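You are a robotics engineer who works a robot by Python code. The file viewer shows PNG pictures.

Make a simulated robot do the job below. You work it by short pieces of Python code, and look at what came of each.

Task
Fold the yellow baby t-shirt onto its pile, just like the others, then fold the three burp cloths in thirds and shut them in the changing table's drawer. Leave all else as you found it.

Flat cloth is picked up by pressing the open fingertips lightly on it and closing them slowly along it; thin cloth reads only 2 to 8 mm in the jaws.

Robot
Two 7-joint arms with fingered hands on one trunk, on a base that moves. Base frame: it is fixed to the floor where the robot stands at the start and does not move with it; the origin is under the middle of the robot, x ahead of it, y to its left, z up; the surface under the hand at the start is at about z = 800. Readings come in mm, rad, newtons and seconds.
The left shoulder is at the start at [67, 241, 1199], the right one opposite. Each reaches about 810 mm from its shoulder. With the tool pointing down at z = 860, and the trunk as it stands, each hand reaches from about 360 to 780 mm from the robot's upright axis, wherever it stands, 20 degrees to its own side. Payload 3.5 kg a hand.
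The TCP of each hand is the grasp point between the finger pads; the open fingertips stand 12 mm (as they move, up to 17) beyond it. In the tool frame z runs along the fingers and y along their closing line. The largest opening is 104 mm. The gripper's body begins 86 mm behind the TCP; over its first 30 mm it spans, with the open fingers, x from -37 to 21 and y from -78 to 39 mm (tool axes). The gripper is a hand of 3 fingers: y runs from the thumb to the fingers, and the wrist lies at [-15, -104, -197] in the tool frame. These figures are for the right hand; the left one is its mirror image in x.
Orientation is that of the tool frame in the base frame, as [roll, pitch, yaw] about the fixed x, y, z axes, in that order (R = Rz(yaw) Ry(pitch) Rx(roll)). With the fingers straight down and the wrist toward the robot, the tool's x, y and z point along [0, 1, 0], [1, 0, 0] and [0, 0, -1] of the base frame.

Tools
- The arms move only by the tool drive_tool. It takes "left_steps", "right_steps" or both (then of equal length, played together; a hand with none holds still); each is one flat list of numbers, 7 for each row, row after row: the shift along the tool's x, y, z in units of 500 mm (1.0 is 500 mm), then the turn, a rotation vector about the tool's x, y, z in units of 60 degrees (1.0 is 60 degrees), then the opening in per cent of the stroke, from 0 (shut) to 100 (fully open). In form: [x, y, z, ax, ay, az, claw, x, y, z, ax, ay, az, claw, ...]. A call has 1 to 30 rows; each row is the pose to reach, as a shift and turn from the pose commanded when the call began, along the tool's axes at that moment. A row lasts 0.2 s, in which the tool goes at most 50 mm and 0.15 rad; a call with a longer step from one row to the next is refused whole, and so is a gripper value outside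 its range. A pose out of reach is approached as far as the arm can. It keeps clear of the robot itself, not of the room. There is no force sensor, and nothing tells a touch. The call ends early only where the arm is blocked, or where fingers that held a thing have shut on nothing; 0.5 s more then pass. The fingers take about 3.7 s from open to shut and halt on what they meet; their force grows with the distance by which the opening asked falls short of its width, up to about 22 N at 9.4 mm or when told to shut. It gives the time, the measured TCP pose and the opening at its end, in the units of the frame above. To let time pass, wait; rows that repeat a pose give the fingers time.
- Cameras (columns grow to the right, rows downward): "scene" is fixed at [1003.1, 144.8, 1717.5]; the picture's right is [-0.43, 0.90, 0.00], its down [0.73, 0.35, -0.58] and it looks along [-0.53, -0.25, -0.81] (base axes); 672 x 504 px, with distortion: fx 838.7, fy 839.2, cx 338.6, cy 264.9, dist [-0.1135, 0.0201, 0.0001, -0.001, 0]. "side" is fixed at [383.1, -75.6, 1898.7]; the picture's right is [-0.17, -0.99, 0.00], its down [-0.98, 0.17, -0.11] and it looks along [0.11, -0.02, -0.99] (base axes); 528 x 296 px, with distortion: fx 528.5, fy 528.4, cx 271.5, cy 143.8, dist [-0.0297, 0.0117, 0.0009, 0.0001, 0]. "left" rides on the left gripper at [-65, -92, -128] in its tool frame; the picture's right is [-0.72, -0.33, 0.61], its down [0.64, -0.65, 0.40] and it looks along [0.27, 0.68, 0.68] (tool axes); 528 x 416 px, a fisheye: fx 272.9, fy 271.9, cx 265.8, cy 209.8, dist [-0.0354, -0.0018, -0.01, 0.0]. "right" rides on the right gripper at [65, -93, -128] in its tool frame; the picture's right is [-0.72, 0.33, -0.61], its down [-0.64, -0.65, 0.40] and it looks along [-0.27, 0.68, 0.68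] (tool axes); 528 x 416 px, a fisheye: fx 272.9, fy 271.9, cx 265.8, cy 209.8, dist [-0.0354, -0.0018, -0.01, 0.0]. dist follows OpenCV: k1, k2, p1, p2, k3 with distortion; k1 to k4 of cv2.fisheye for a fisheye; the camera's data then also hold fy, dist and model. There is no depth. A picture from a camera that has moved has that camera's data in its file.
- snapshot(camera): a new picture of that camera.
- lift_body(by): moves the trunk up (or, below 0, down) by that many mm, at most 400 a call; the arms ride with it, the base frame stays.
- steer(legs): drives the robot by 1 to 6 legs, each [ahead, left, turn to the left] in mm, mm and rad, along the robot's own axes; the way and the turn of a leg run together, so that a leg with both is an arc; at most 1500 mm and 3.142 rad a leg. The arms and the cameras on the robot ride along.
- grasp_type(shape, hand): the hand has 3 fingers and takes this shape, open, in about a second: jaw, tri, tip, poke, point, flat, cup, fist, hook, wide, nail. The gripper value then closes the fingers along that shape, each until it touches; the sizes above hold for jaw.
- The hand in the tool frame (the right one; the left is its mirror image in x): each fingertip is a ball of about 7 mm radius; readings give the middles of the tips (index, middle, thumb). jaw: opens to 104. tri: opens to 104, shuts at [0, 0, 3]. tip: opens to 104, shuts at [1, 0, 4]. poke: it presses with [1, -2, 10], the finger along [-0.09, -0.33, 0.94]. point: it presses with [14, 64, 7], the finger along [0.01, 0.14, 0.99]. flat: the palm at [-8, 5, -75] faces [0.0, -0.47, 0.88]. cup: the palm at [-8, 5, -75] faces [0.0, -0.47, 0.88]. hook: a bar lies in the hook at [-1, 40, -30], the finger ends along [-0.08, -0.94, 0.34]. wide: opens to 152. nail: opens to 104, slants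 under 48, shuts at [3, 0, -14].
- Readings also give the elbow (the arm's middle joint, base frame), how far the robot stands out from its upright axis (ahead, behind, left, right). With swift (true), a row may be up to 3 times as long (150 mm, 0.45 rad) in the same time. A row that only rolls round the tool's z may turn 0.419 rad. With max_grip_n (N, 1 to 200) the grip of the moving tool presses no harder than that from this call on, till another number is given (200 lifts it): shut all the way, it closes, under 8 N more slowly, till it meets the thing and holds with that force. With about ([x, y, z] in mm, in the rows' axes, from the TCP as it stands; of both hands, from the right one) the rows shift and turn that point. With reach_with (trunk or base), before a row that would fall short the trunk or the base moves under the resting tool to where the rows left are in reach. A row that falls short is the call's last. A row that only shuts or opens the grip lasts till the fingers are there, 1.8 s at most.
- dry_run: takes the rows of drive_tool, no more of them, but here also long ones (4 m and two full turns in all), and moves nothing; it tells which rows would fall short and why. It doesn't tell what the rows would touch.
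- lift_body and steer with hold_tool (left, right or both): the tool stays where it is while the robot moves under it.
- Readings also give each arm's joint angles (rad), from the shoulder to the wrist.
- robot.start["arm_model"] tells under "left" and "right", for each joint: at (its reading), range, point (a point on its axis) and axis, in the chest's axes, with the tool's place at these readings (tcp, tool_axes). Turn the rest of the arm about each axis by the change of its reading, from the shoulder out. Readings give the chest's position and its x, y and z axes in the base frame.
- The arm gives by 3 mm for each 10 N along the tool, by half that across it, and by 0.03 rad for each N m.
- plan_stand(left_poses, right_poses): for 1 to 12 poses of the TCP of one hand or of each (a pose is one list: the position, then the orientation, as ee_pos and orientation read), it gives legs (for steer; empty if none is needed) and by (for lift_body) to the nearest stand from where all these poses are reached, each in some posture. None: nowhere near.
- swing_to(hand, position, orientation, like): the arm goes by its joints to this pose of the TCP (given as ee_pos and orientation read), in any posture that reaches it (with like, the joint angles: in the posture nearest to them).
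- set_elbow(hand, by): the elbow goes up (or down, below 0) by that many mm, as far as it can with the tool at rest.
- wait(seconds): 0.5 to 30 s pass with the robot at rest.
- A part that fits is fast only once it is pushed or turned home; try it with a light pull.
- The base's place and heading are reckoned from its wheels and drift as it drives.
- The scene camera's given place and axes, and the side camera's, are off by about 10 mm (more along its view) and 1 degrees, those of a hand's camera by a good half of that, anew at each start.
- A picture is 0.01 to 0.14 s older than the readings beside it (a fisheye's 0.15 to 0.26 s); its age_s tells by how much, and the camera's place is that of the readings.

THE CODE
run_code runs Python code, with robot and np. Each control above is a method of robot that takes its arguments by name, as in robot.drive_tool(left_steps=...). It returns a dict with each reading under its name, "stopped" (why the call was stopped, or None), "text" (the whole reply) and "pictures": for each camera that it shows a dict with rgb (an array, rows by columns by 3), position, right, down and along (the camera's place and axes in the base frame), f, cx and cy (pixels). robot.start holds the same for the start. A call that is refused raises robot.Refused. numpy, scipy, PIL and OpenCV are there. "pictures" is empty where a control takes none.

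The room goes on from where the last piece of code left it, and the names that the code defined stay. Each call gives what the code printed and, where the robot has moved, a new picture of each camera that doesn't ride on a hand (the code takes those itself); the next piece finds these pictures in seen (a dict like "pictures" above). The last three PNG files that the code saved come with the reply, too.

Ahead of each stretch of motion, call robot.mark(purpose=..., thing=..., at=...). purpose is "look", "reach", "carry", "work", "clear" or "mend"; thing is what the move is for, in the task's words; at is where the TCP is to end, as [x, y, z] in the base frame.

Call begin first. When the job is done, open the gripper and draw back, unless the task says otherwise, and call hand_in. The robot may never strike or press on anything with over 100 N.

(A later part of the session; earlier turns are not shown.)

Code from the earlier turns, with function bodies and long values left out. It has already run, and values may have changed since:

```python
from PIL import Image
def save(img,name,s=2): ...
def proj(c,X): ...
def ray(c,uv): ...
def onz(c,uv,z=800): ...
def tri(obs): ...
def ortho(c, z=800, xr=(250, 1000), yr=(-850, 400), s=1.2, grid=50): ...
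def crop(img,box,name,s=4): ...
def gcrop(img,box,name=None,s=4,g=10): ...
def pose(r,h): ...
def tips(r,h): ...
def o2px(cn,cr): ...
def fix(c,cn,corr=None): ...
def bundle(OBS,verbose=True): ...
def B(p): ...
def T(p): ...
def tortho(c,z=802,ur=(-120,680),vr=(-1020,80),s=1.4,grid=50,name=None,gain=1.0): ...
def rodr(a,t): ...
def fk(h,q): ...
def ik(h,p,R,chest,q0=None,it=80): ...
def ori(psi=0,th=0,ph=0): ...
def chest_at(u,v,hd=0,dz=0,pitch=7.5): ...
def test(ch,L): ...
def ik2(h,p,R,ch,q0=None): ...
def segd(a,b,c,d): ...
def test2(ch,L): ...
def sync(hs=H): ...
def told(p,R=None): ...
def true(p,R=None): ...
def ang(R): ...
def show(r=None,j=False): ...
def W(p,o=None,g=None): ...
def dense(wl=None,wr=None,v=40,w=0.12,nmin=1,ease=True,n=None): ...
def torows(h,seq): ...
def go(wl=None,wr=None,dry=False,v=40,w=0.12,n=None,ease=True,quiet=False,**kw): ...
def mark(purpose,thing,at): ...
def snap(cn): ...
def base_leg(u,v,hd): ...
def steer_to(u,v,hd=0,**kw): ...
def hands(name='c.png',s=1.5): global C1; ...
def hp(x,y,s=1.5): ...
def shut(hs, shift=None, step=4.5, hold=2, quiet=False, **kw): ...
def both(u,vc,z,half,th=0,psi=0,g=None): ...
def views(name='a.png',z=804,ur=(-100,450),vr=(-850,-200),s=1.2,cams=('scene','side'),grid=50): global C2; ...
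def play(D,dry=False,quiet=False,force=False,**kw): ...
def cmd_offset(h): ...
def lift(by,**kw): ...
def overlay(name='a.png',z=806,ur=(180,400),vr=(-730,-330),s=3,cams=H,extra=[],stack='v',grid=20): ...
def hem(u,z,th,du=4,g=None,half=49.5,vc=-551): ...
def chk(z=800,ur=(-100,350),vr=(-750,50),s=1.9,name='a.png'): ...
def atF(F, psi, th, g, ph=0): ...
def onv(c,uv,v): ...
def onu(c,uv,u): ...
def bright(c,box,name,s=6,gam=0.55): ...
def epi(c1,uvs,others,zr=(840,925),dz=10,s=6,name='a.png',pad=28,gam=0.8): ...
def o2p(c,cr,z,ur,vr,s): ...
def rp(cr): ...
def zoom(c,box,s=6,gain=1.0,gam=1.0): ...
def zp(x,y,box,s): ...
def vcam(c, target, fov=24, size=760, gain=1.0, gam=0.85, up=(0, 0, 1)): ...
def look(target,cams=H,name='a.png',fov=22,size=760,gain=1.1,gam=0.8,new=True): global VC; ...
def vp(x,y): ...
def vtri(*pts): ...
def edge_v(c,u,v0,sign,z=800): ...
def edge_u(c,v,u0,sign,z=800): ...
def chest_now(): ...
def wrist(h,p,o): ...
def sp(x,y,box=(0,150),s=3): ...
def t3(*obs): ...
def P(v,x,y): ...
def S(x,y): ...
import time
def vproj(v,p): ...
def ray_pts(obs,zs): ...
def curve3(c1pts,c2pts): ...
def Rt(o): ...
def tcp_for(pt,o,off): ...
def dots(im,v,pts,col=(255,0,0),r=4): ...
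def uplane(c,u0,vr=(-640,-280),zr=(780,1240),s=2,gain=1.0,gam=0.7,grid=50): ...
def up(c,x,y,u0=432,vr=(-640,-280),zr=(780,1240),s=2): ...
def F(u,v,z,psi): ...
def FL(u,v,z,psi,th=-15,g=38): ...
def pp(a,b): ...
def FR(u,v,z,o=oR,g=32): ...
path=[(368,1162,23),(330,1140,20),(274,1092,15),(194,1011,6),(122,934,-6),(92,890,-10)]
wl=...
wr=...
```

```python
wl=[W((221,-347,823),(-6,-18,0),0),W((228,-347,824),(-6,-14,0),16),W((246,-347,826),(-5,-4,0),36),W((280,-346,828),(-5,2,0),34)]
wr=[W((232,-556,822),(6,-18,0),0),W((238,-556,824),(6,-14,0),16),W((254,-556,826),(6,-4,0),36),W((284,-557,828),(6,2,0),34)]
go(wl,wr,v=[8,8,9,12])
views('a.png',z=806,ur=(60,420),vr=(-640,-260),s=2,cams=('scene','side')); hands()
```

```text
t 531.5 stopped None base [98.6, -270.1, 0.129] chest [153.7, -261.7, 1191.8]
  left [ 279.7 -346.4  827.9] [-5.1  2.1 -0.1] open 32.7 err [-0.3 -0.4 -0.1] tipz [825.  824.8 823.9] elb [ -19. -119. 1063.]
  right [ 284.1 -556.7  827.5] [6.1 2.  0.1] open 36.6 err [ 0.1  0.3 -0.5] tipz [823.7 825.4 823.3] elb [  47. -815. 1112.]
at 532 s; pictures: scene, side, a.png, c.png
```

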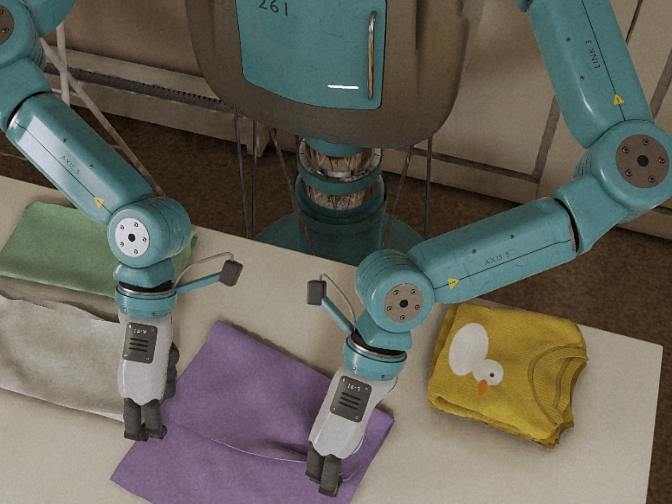

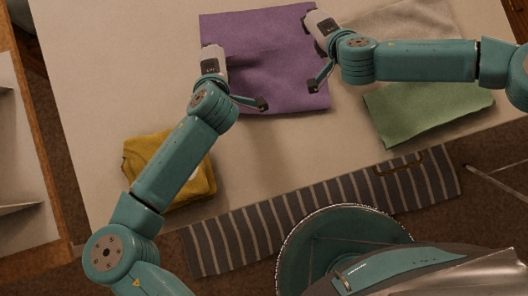

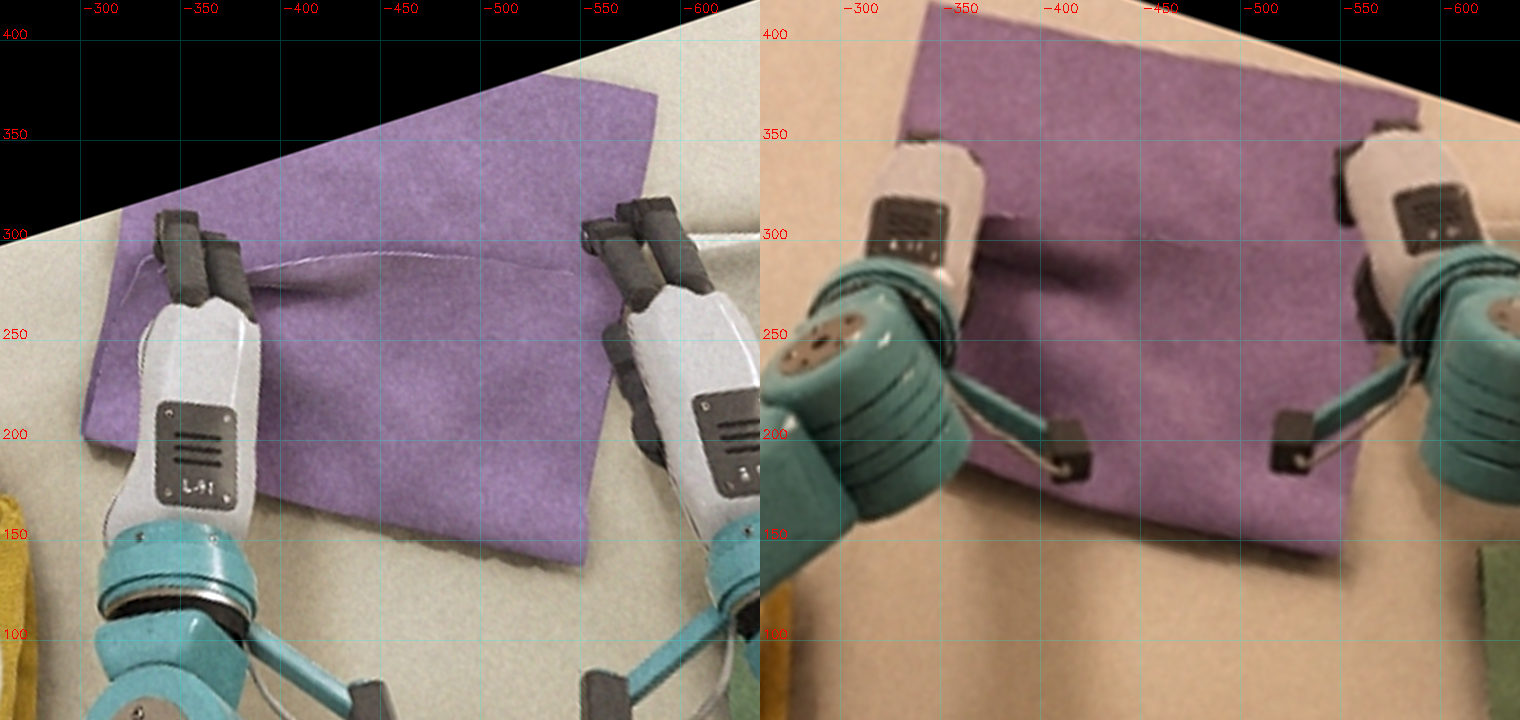

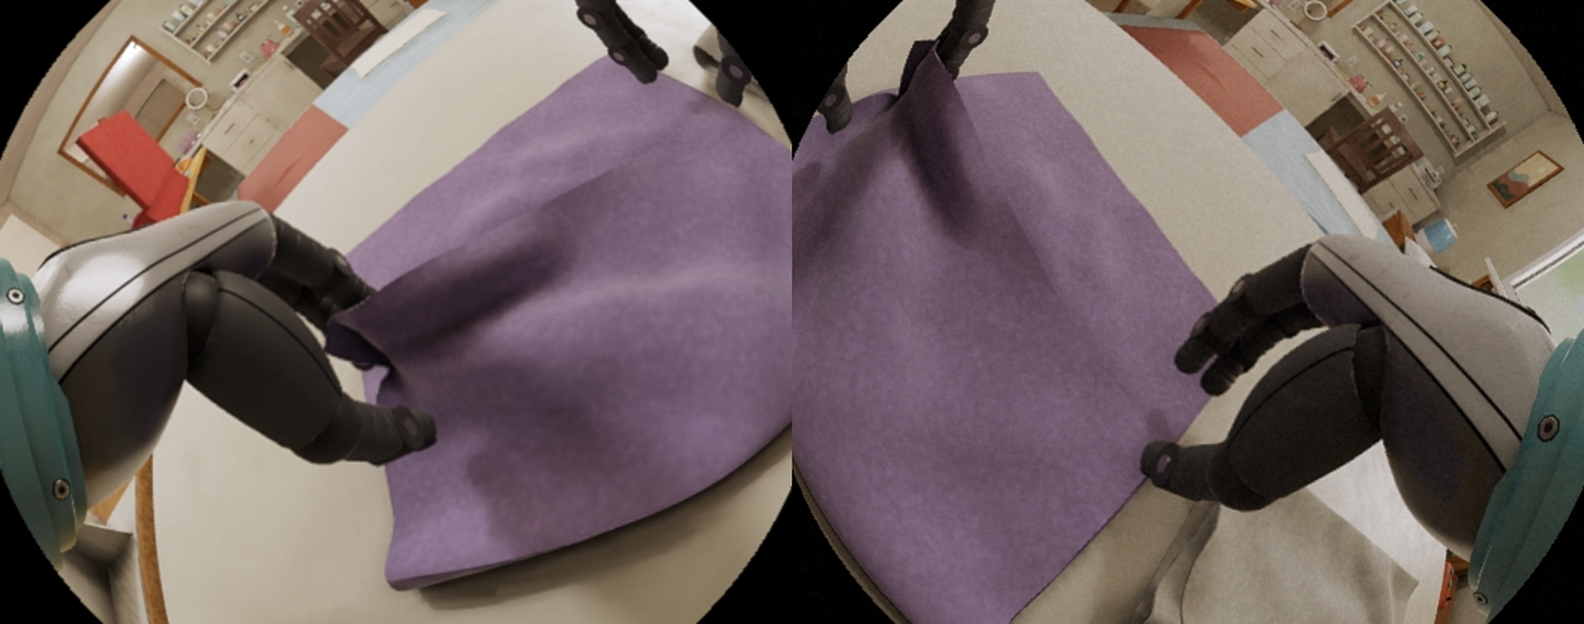

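```python
mark('mend','purple burp cloth: lay the near third again',(290,-352,872))
shut(['left'],shift={'left':(15,-1,0)},step=5,hold=1,quiet=True)
go([W((292,-350,850),(-12,-4,0),0),W((286,-354,874),(-15,-8,0),0)],[W((290,-535,842),(14,-6,0),38),W((298,-505,846),(22,-14,0),38)],v=14)
cl=snap('left'); cr=snap('right'); sc=snap('scene')
ims=[tortho(c,z=806,ur=(230,350),vr=(-620,-320),s=4,grid=20,gain=g) for c,g in [(sc,1.4),(cl,1.3),(cr,1.3)]]
Image.fromarray(np.vstack(ims)).save('a.png'); hands()
print(np.round(T(np.array(cl['position']))),np.round(T(np.array(cr['position']))))
```

```text
t 535.0 stopped None base [98.6, -270.1, 0.129] chest [153.7, -261.5, 1191.7]
  left [ 286.2 -354.3  873.5] [-15.1  -8.   -0. ] open 0.0 err [ 0.2 -0.3 -0.5] tipz [869.7 870.  871.2] elb [   8. -135. 1100.]
  right [ 297.7 -504.6  846.5] [ 22.1 -14.1   0.4] open 39.3 err [-0.3  0.4  0.5] tipz [836.5 835.9 849.7] elb [  51. -722. 1125.]
[ 192. -396. 1010.] [ 223. -462.  996.]
at 535 s; pictures: scene, side, a.png, c.png
```

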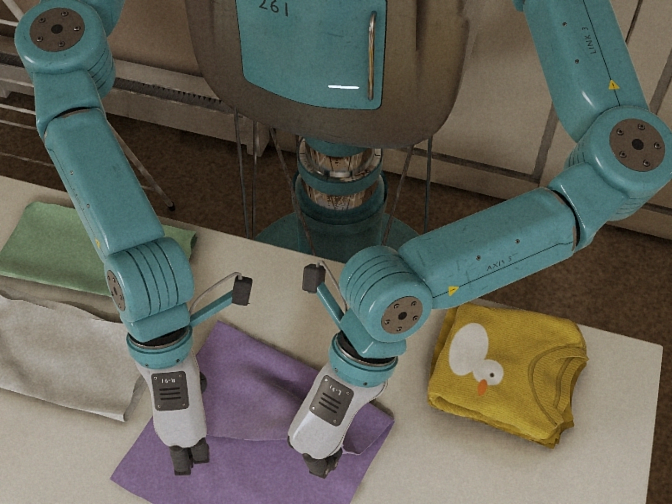

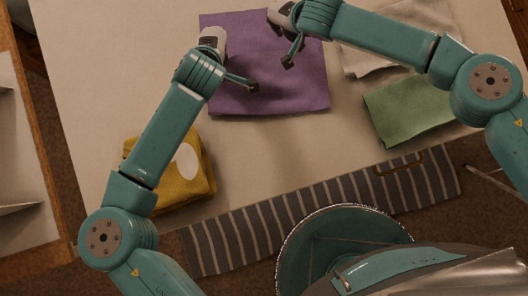

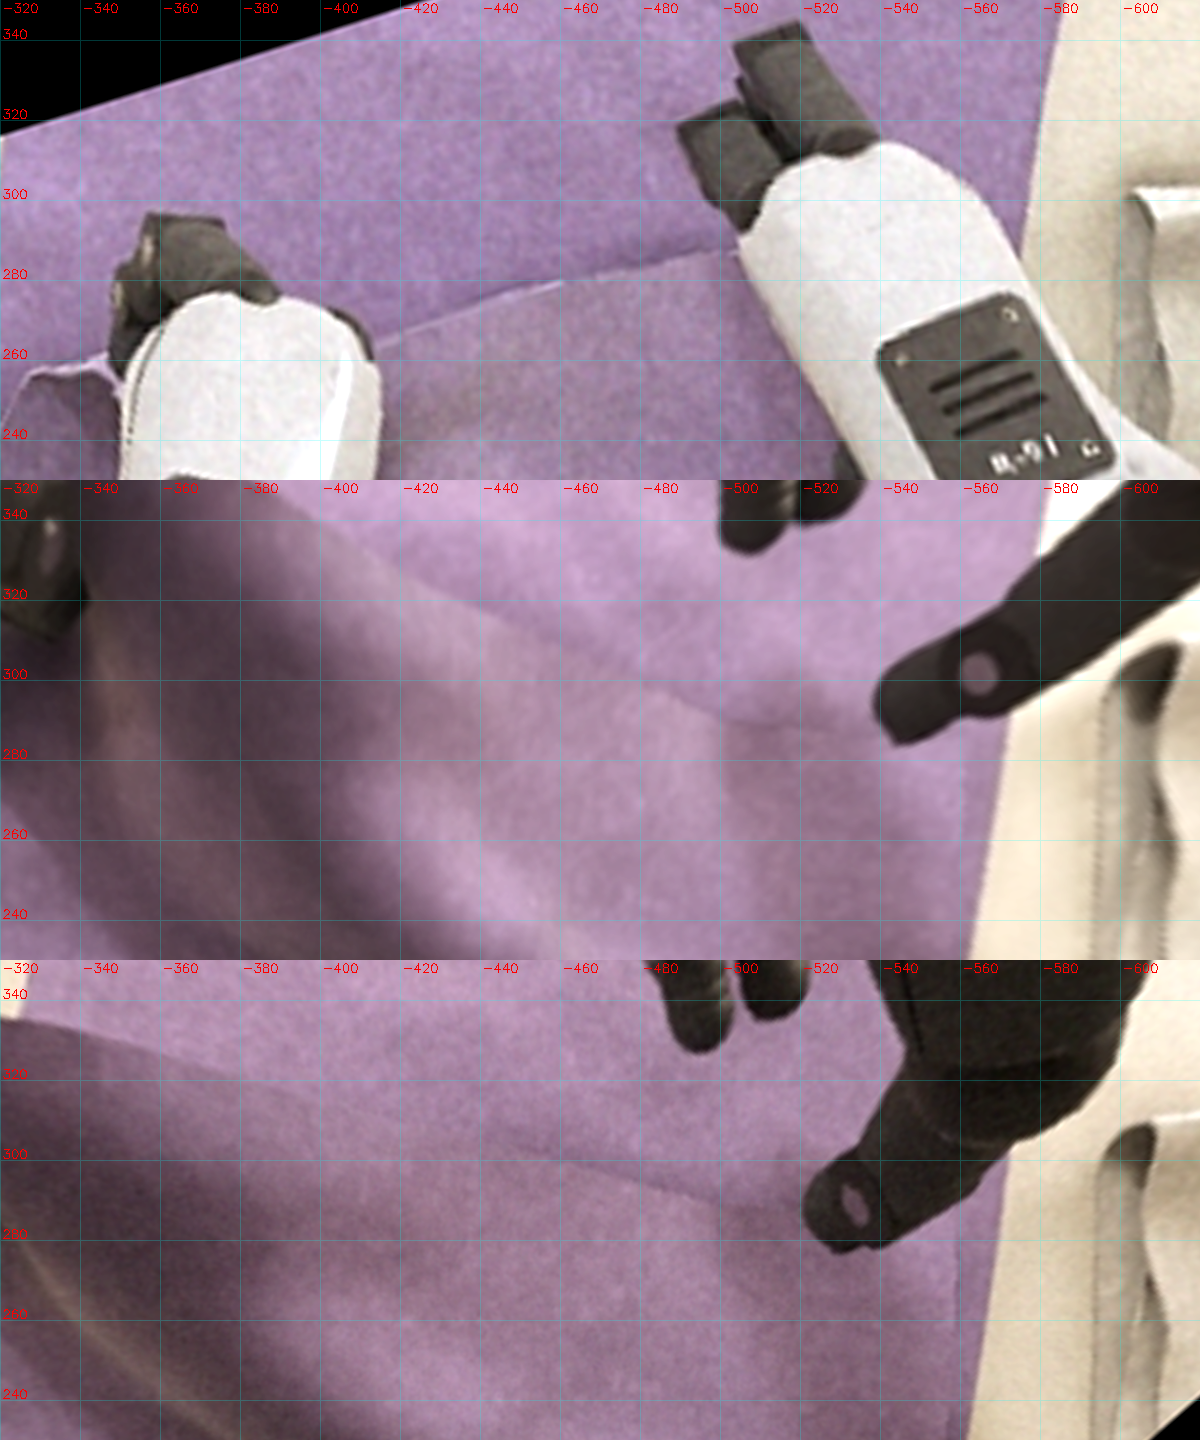

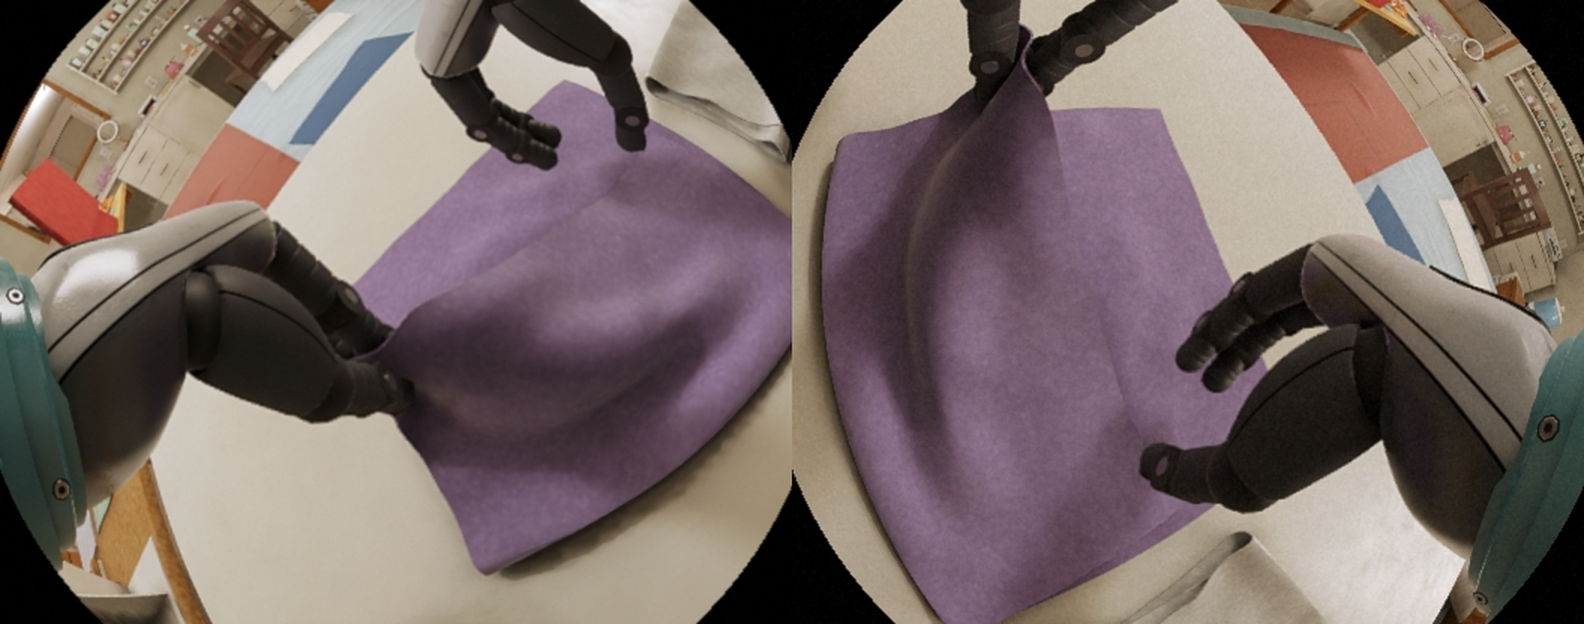

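```python
show()
```

```text
t 535.0 stopped None base [98.6, -270.1, 0.129] chest [153.7, -261.5, 1191.7]
  left [ 286.2 -354.3  873.5] [-15.1  -8.   -0. ] open 0.0 err [ 0.2 -0.3 -0.5] tipz [869.7 870.  871.2] elb [   8. -135. 1100.]
  right [ 297.7 -504.6  846.5] [ 22.1 -14.1   0.4] open 39.3 err [-0.3  0.4  0.5] tipz [836.5 835.9 849.7] elb [  51. -722. 1125.]
at 535 s; pictures: none, as the robot has not moved
```

```python
views('a.png',z=806,ur=(0,500),vr=(-700,-220),s=1.6)
look((285,-450,822),cams=('left','right'),name='b.png',fov=26)
look((285,-450,822),cams=('scene','side'),name='c.png',fov=30)
```

```text
at 535 s; pictures: a.png, b.png, c.png
```

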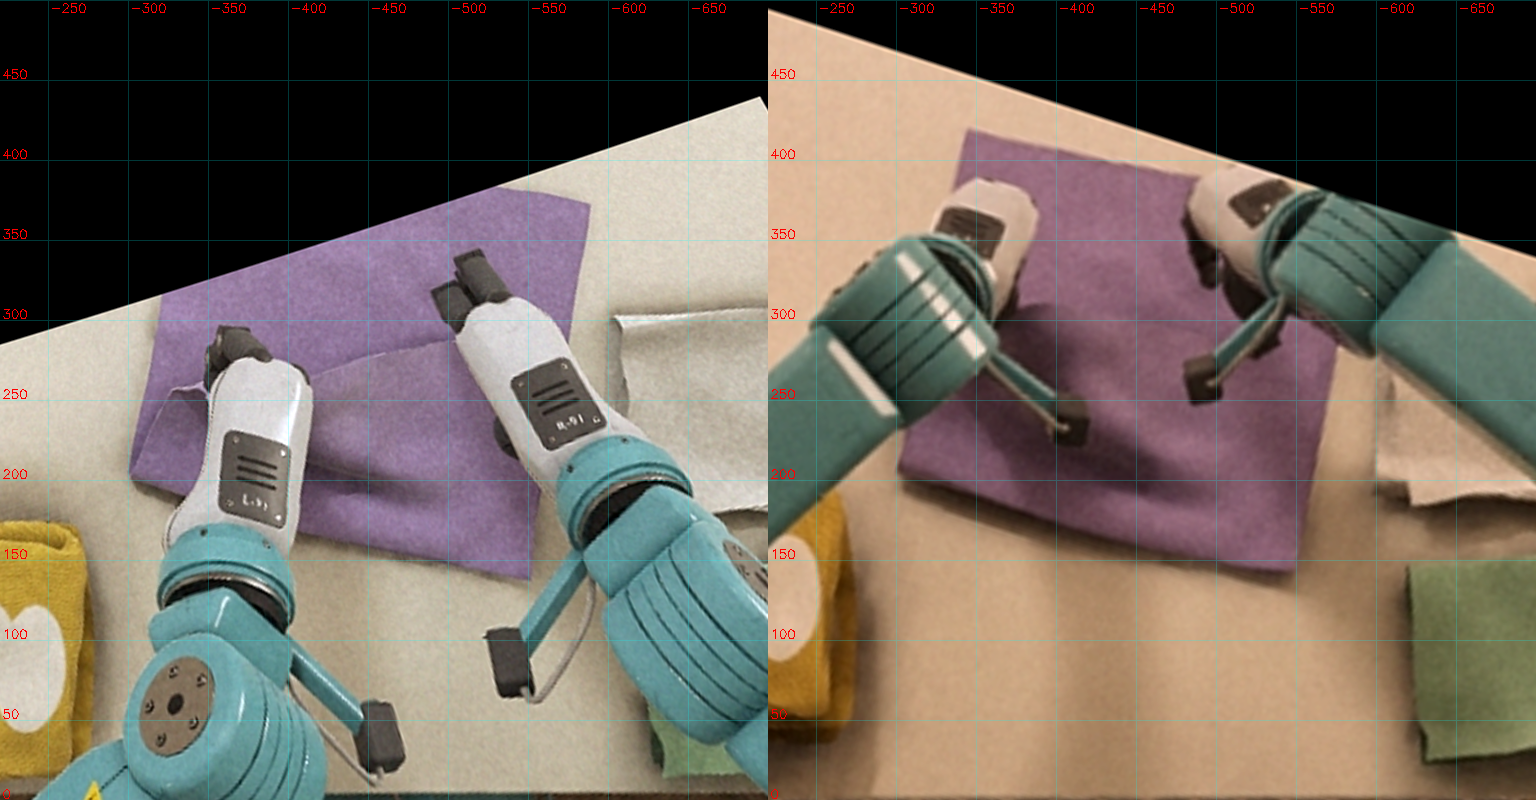

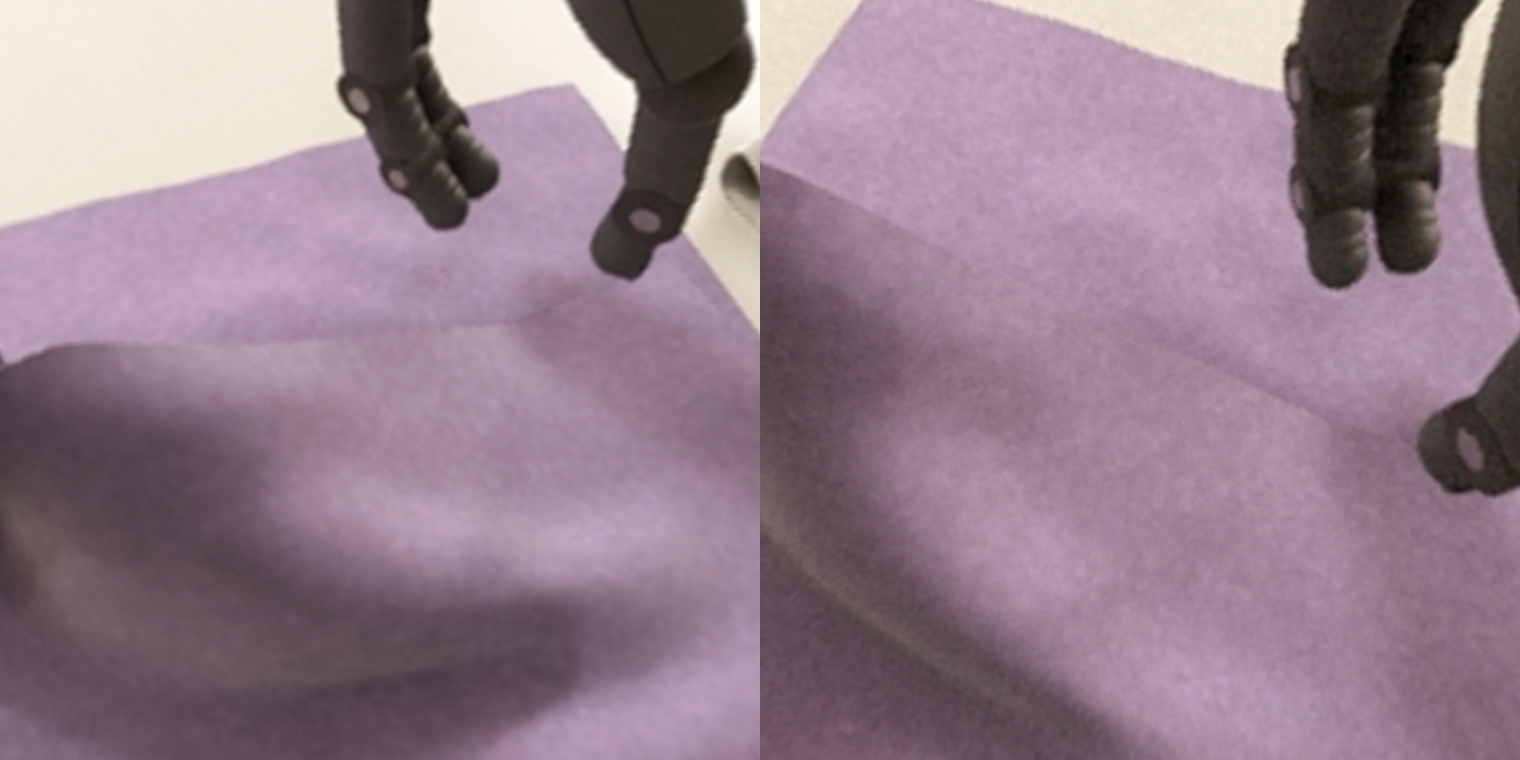

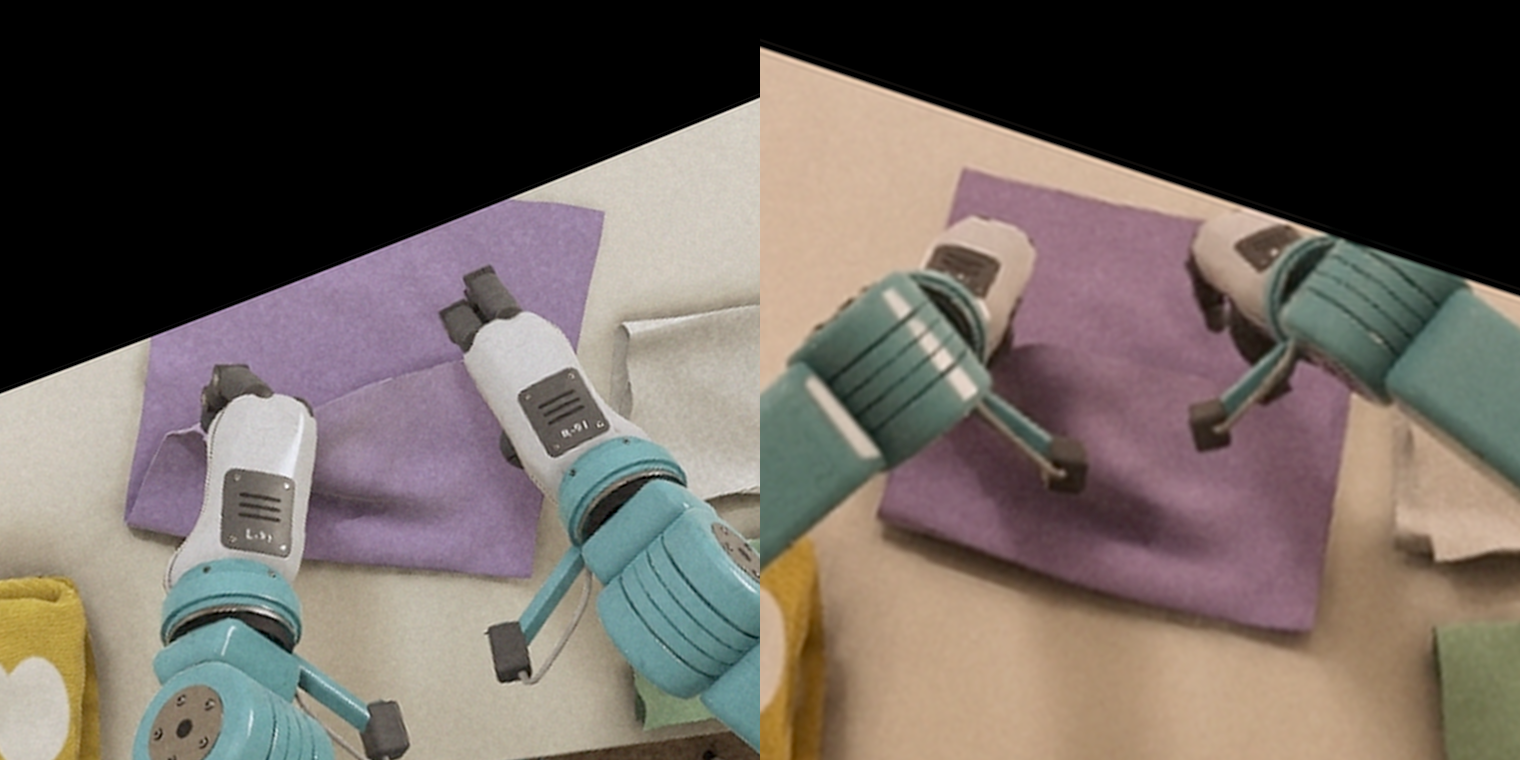

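```python
fo=(-2.5,26,4)
for o in [(22,-14),(24,-20),(26,-24)]:
    w=[W(tcp_for((312,-466,824),o,fo),o,38),W(tcp_for((304,-460,814.5),o,fo),o,38),W(tcp_for((284,-466,814),o,fo),o,38),W(tcp_for((278,-500,813.5),o,fo),o,38),W(tcp_for((272,-540,813.5),o,fo),o,38)]
    print(o,[np.round(x[0]) for x in w], 'thumb',np.round(w[2][0]+Rt(o)@np.array([0.3,-26.8,2.4])))
    go(None,w,dry=True,v=15)
```

```text
(22, -14) [array([ 289., -473.,  834.]), array([ 281., -467.,  825.]), array([ 261., -473.,  824.]), array([ 255., -507.,  824.]), array([ 249., -547.,  824.])] thumb [ 236. -482.  828.]
11 rows: every row is in reach
(24, -20) [array([ 290., -473.,  837.]), array([ 282., -467.,  827.]), array([ 262., -473.,  827.]), array([ 256., -507.,  826.]), array([ 250., -547.,  826.])] thumb [ 238. -483.  834.]
11 rows: right hand would fall short: row 3 (row 3: the arm is stretched; short by 6.0 mm and 0.017 rad; another posture of the arm reaches the last pose; with reach_with the robot looks for a place from which the rows are in reach)
(26, -24) [array([ 291., -473.,  838.]), array([ 283., -467.,  829.]), array([ 263., -473.,  828.]), array([ 257., -507.,  828.]), array([ 251., -547.,  828.])] thumb [ 240. -484.  837.]
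11 rows: right hand would fall short: row 2, 3, 4 (row 2: the arm is stretched; short by 6.0 mm and 0.035 rad; another posture of the arm reaches the last pose; with reach_with the robot looks for a place from which the rows are in reach)
at 535 s; pictures: scene, side
```

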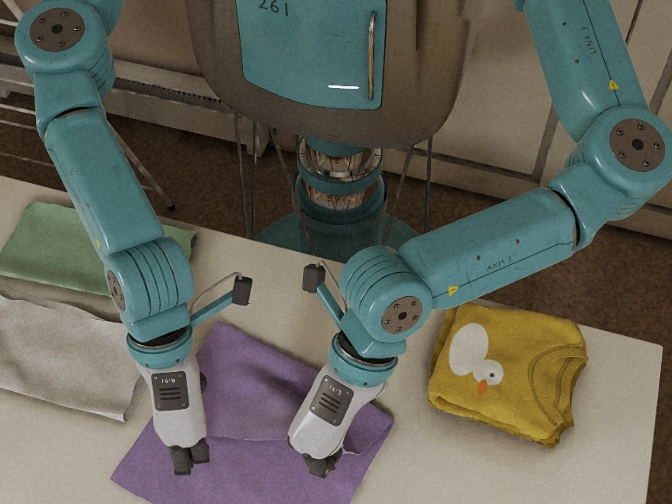

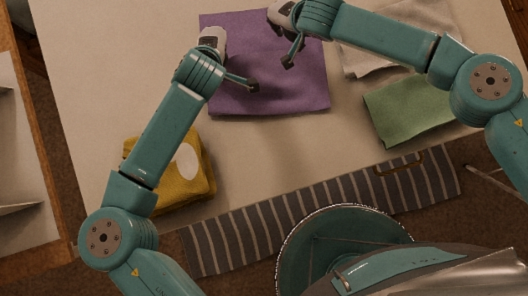

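```python
o=(22,-14)
w=[W(tcp_for((311,-470,824),o,fo),o,38),W(tcp_for((304,-460,814.0),o,fo),o,38),W(tcp_for((284,-465,813.5),o,fo),o,38)]
mark('mend','purple burp cloth',w[-1][0])
go(None,w,v=[20,12,10])
look((280,-465,820),cams=('left','right'),name='b.png',fov=18)
look((280,-465,820),cams=('scene','side'),name='c.png',fov=24)
```

```text
t 536.6 stopped None base [98.6, -270.1, 0.129] chest [153.6, -261.8, 1191.6]
  left [ 286.1 -354.5  873.6] [-15.1  -8.   -0. ] open 0.0 err [ 0.1 -0.5 -0.4] tipz [869.8 870.1 871.3] elb [   8. -135. 1100.]
  right [ 260.6 -471.9  823.6] [ 22.1 -13.9   0.3] open 39.3 err [-0.  -0.2 -0.1] tipz [813.7 813.1 826.7] elb [  46. -719. 1107.]
at 537 s; pictures: scene, side, b.png, c.png
```

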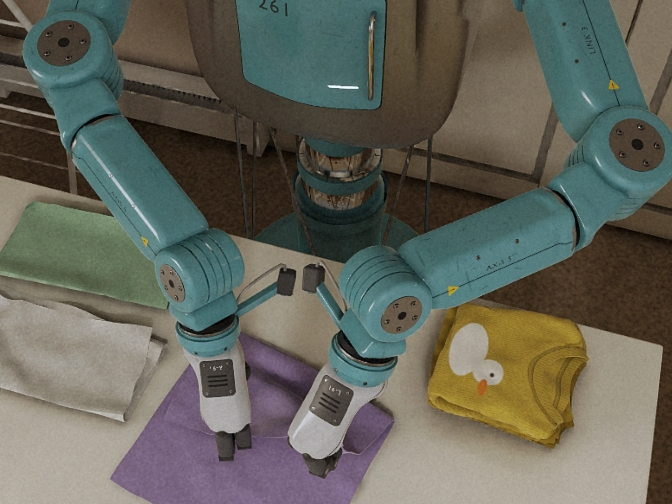

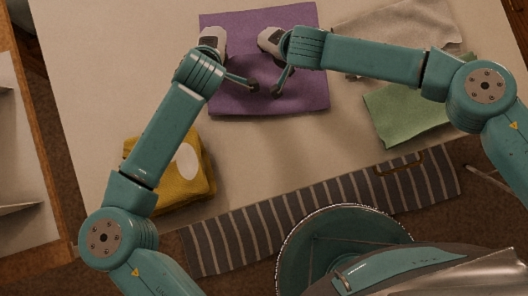

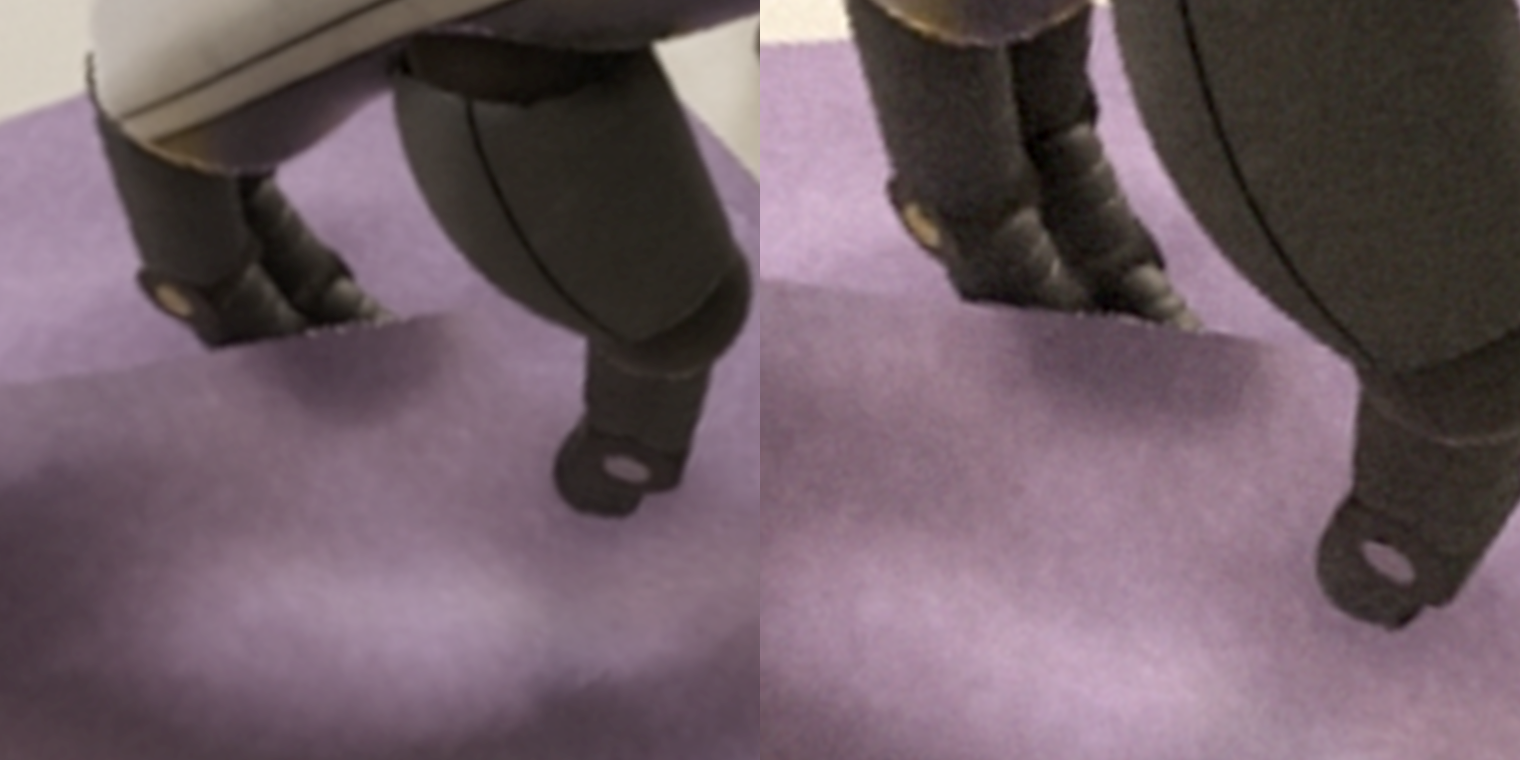

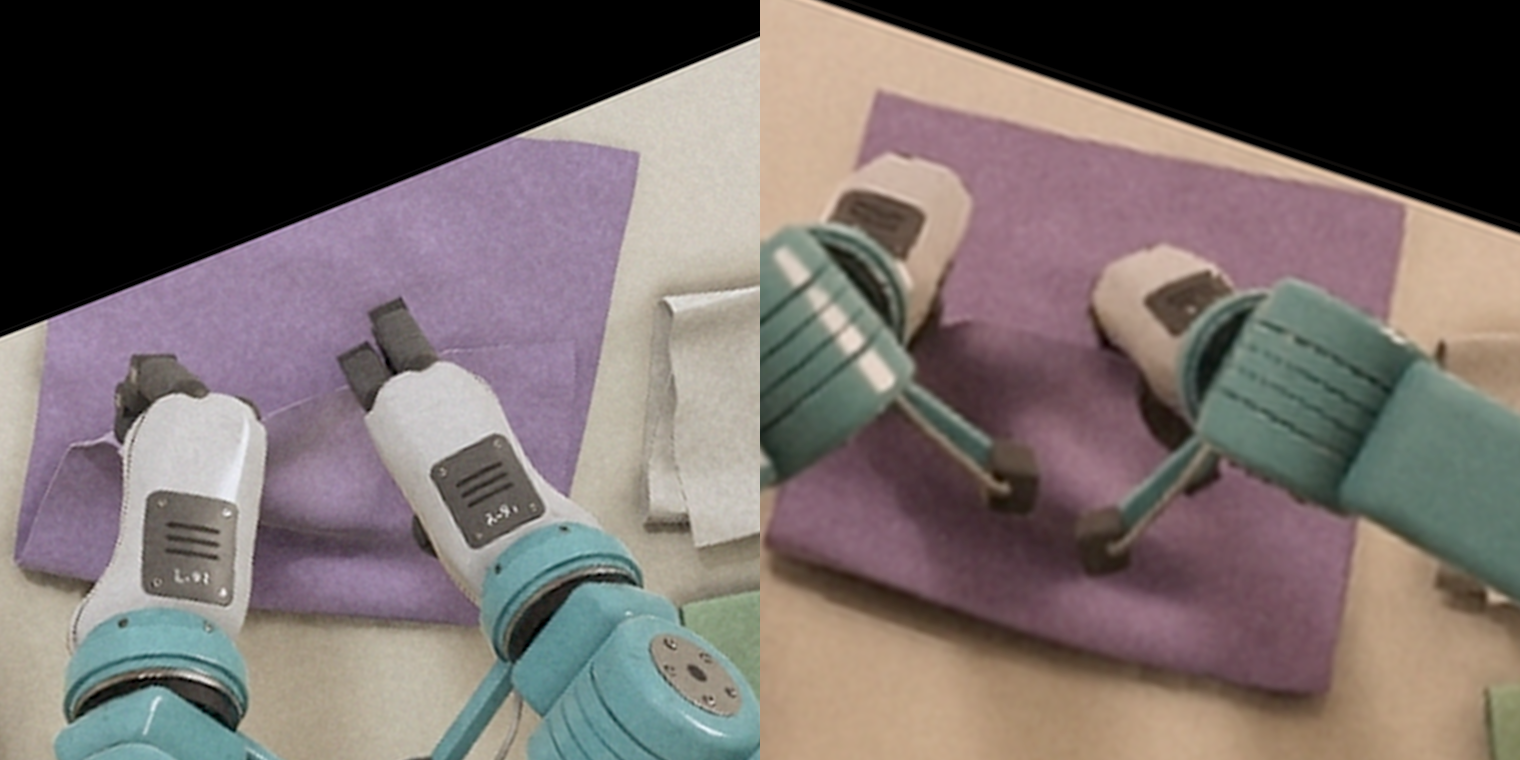

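```python
w=[W(tcp_for((280,-497,813.5),(18,-14),fo),(18,-14),38),W(tcp_for((276,-533,813.5),(12,-14),fo),(12,-14),38)]
mark('mend','purple burp cloth',w[-1][0])
go(None,w,v=[12,12])
look((270,-533,820),cams=('left','right'),name='b.png',fov=18)
look((270,-520,820),cams=('scene','side'),name='c.png',fov=24)
```

```text
t 538.3 stopped None base [98.6, -270.1, 0.129] chest [153.7, -261.6, 1191.6]
  left [ 286.2 -354.2  873.5] [-15.1  -8.   -0. ] open 0.0 err [ 0.2 -0.2 -0.5] tipz [869.7 870.  871.2] elb [   8. -135. 1100.]
  right [ 251.4 -535.5  823.9] [ 12.1 -13.9   0.3] open 39.3 err [-0.4  0.1  0.2] tipz [814.  813.4 827. ] elb [  49. -788. 1107.]
at 538 s; pictures: scene, side, b.png, c.png
```

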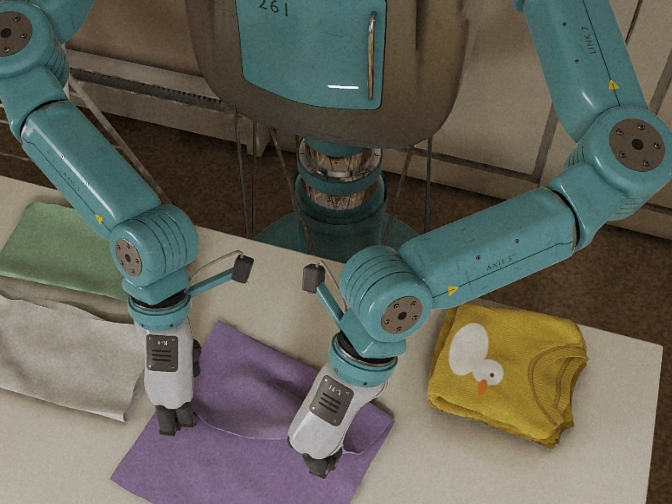

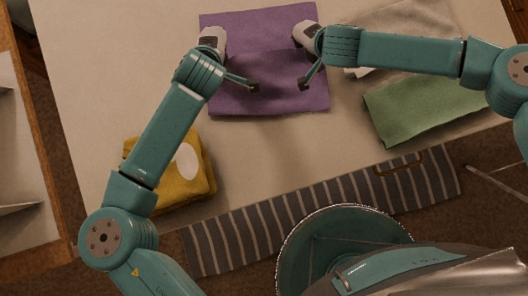

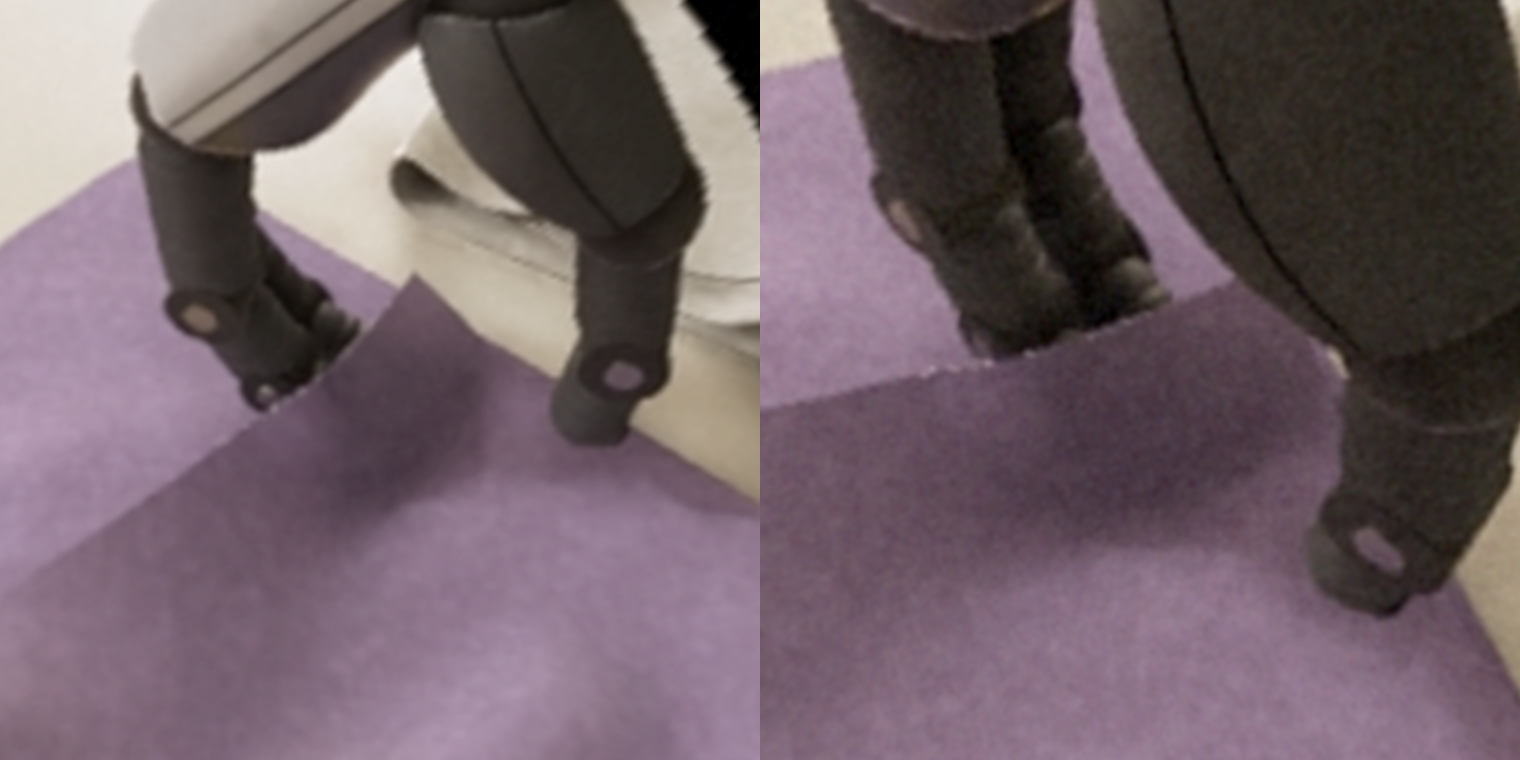

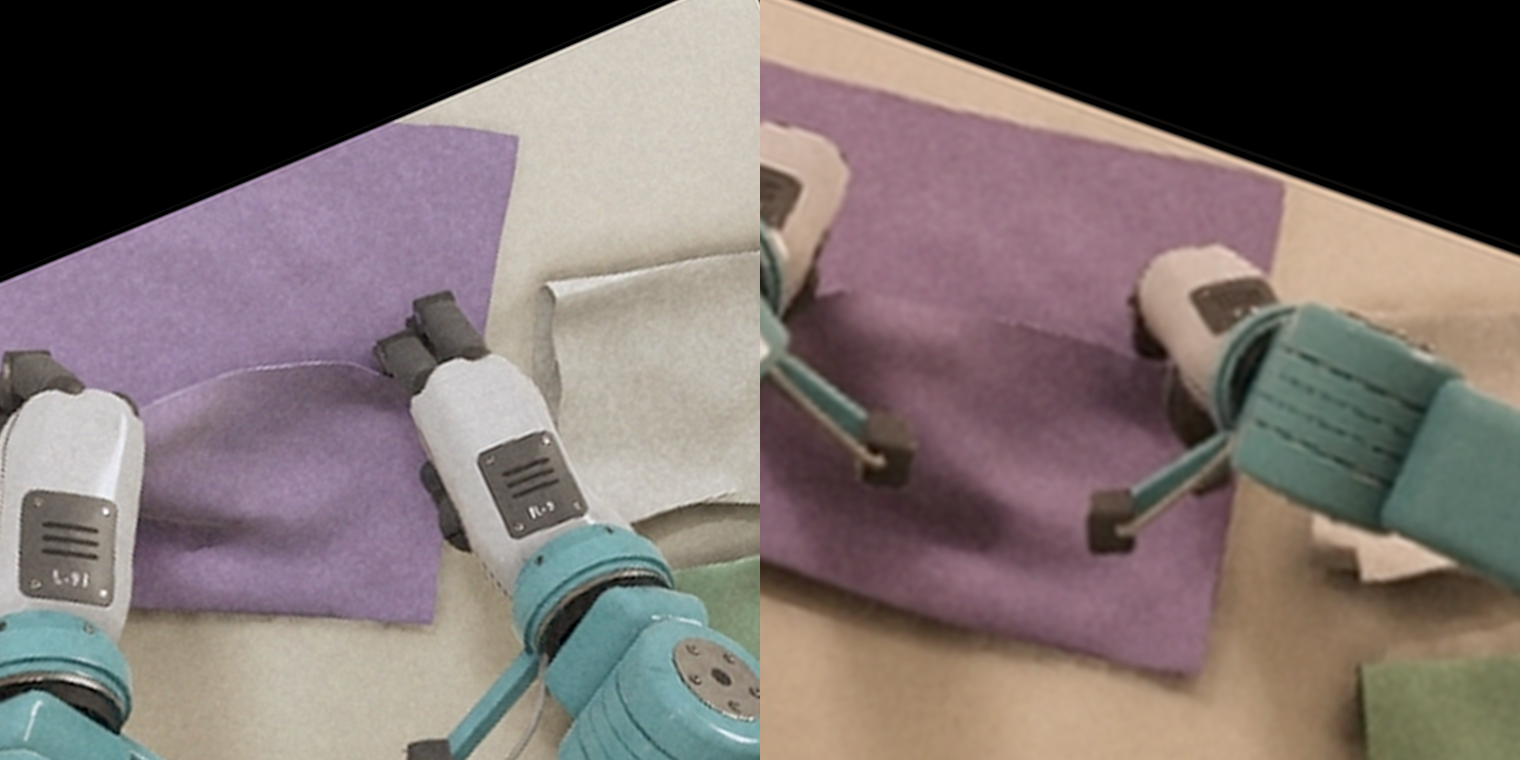

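```python
print('corner',vtri((415,273),(1235,283)) if False else '')
mark('mend','purple burp cloth',(256,-535,823))
shut(['right'],shift={'right':(5,0.5,-1.5)},step=5,hold=1)
look((260,-533,822),cams=('left','right'),name='b.png',fov=18)
views('a.png',z=806,ur=(0,500),vr=(-700,-220),s=1.6)
```

```text
corner 
t 541.9 stopped None base [98.6, -270.1, 0.129] chest [153.7, -261.6, 1191.6]
  left [ 286.2 -354.3  873.5] [-15.1  -8.   -0. ] open 0.0 err [ 0.2 -0.3 -0.5] tipz [869.7 870.  871.2] elb [   8. -135. 1100.]
  right [ 256.3 -534.6  822.7] [ 12.3 -13.9   0.3] open 0.0 err [-0.5  0.5  0.5] tipz [816.1 817.  821. ] elb [  50. -783. 1106.]
at 543 s; pictures: scene, side, b.png, a.png
```

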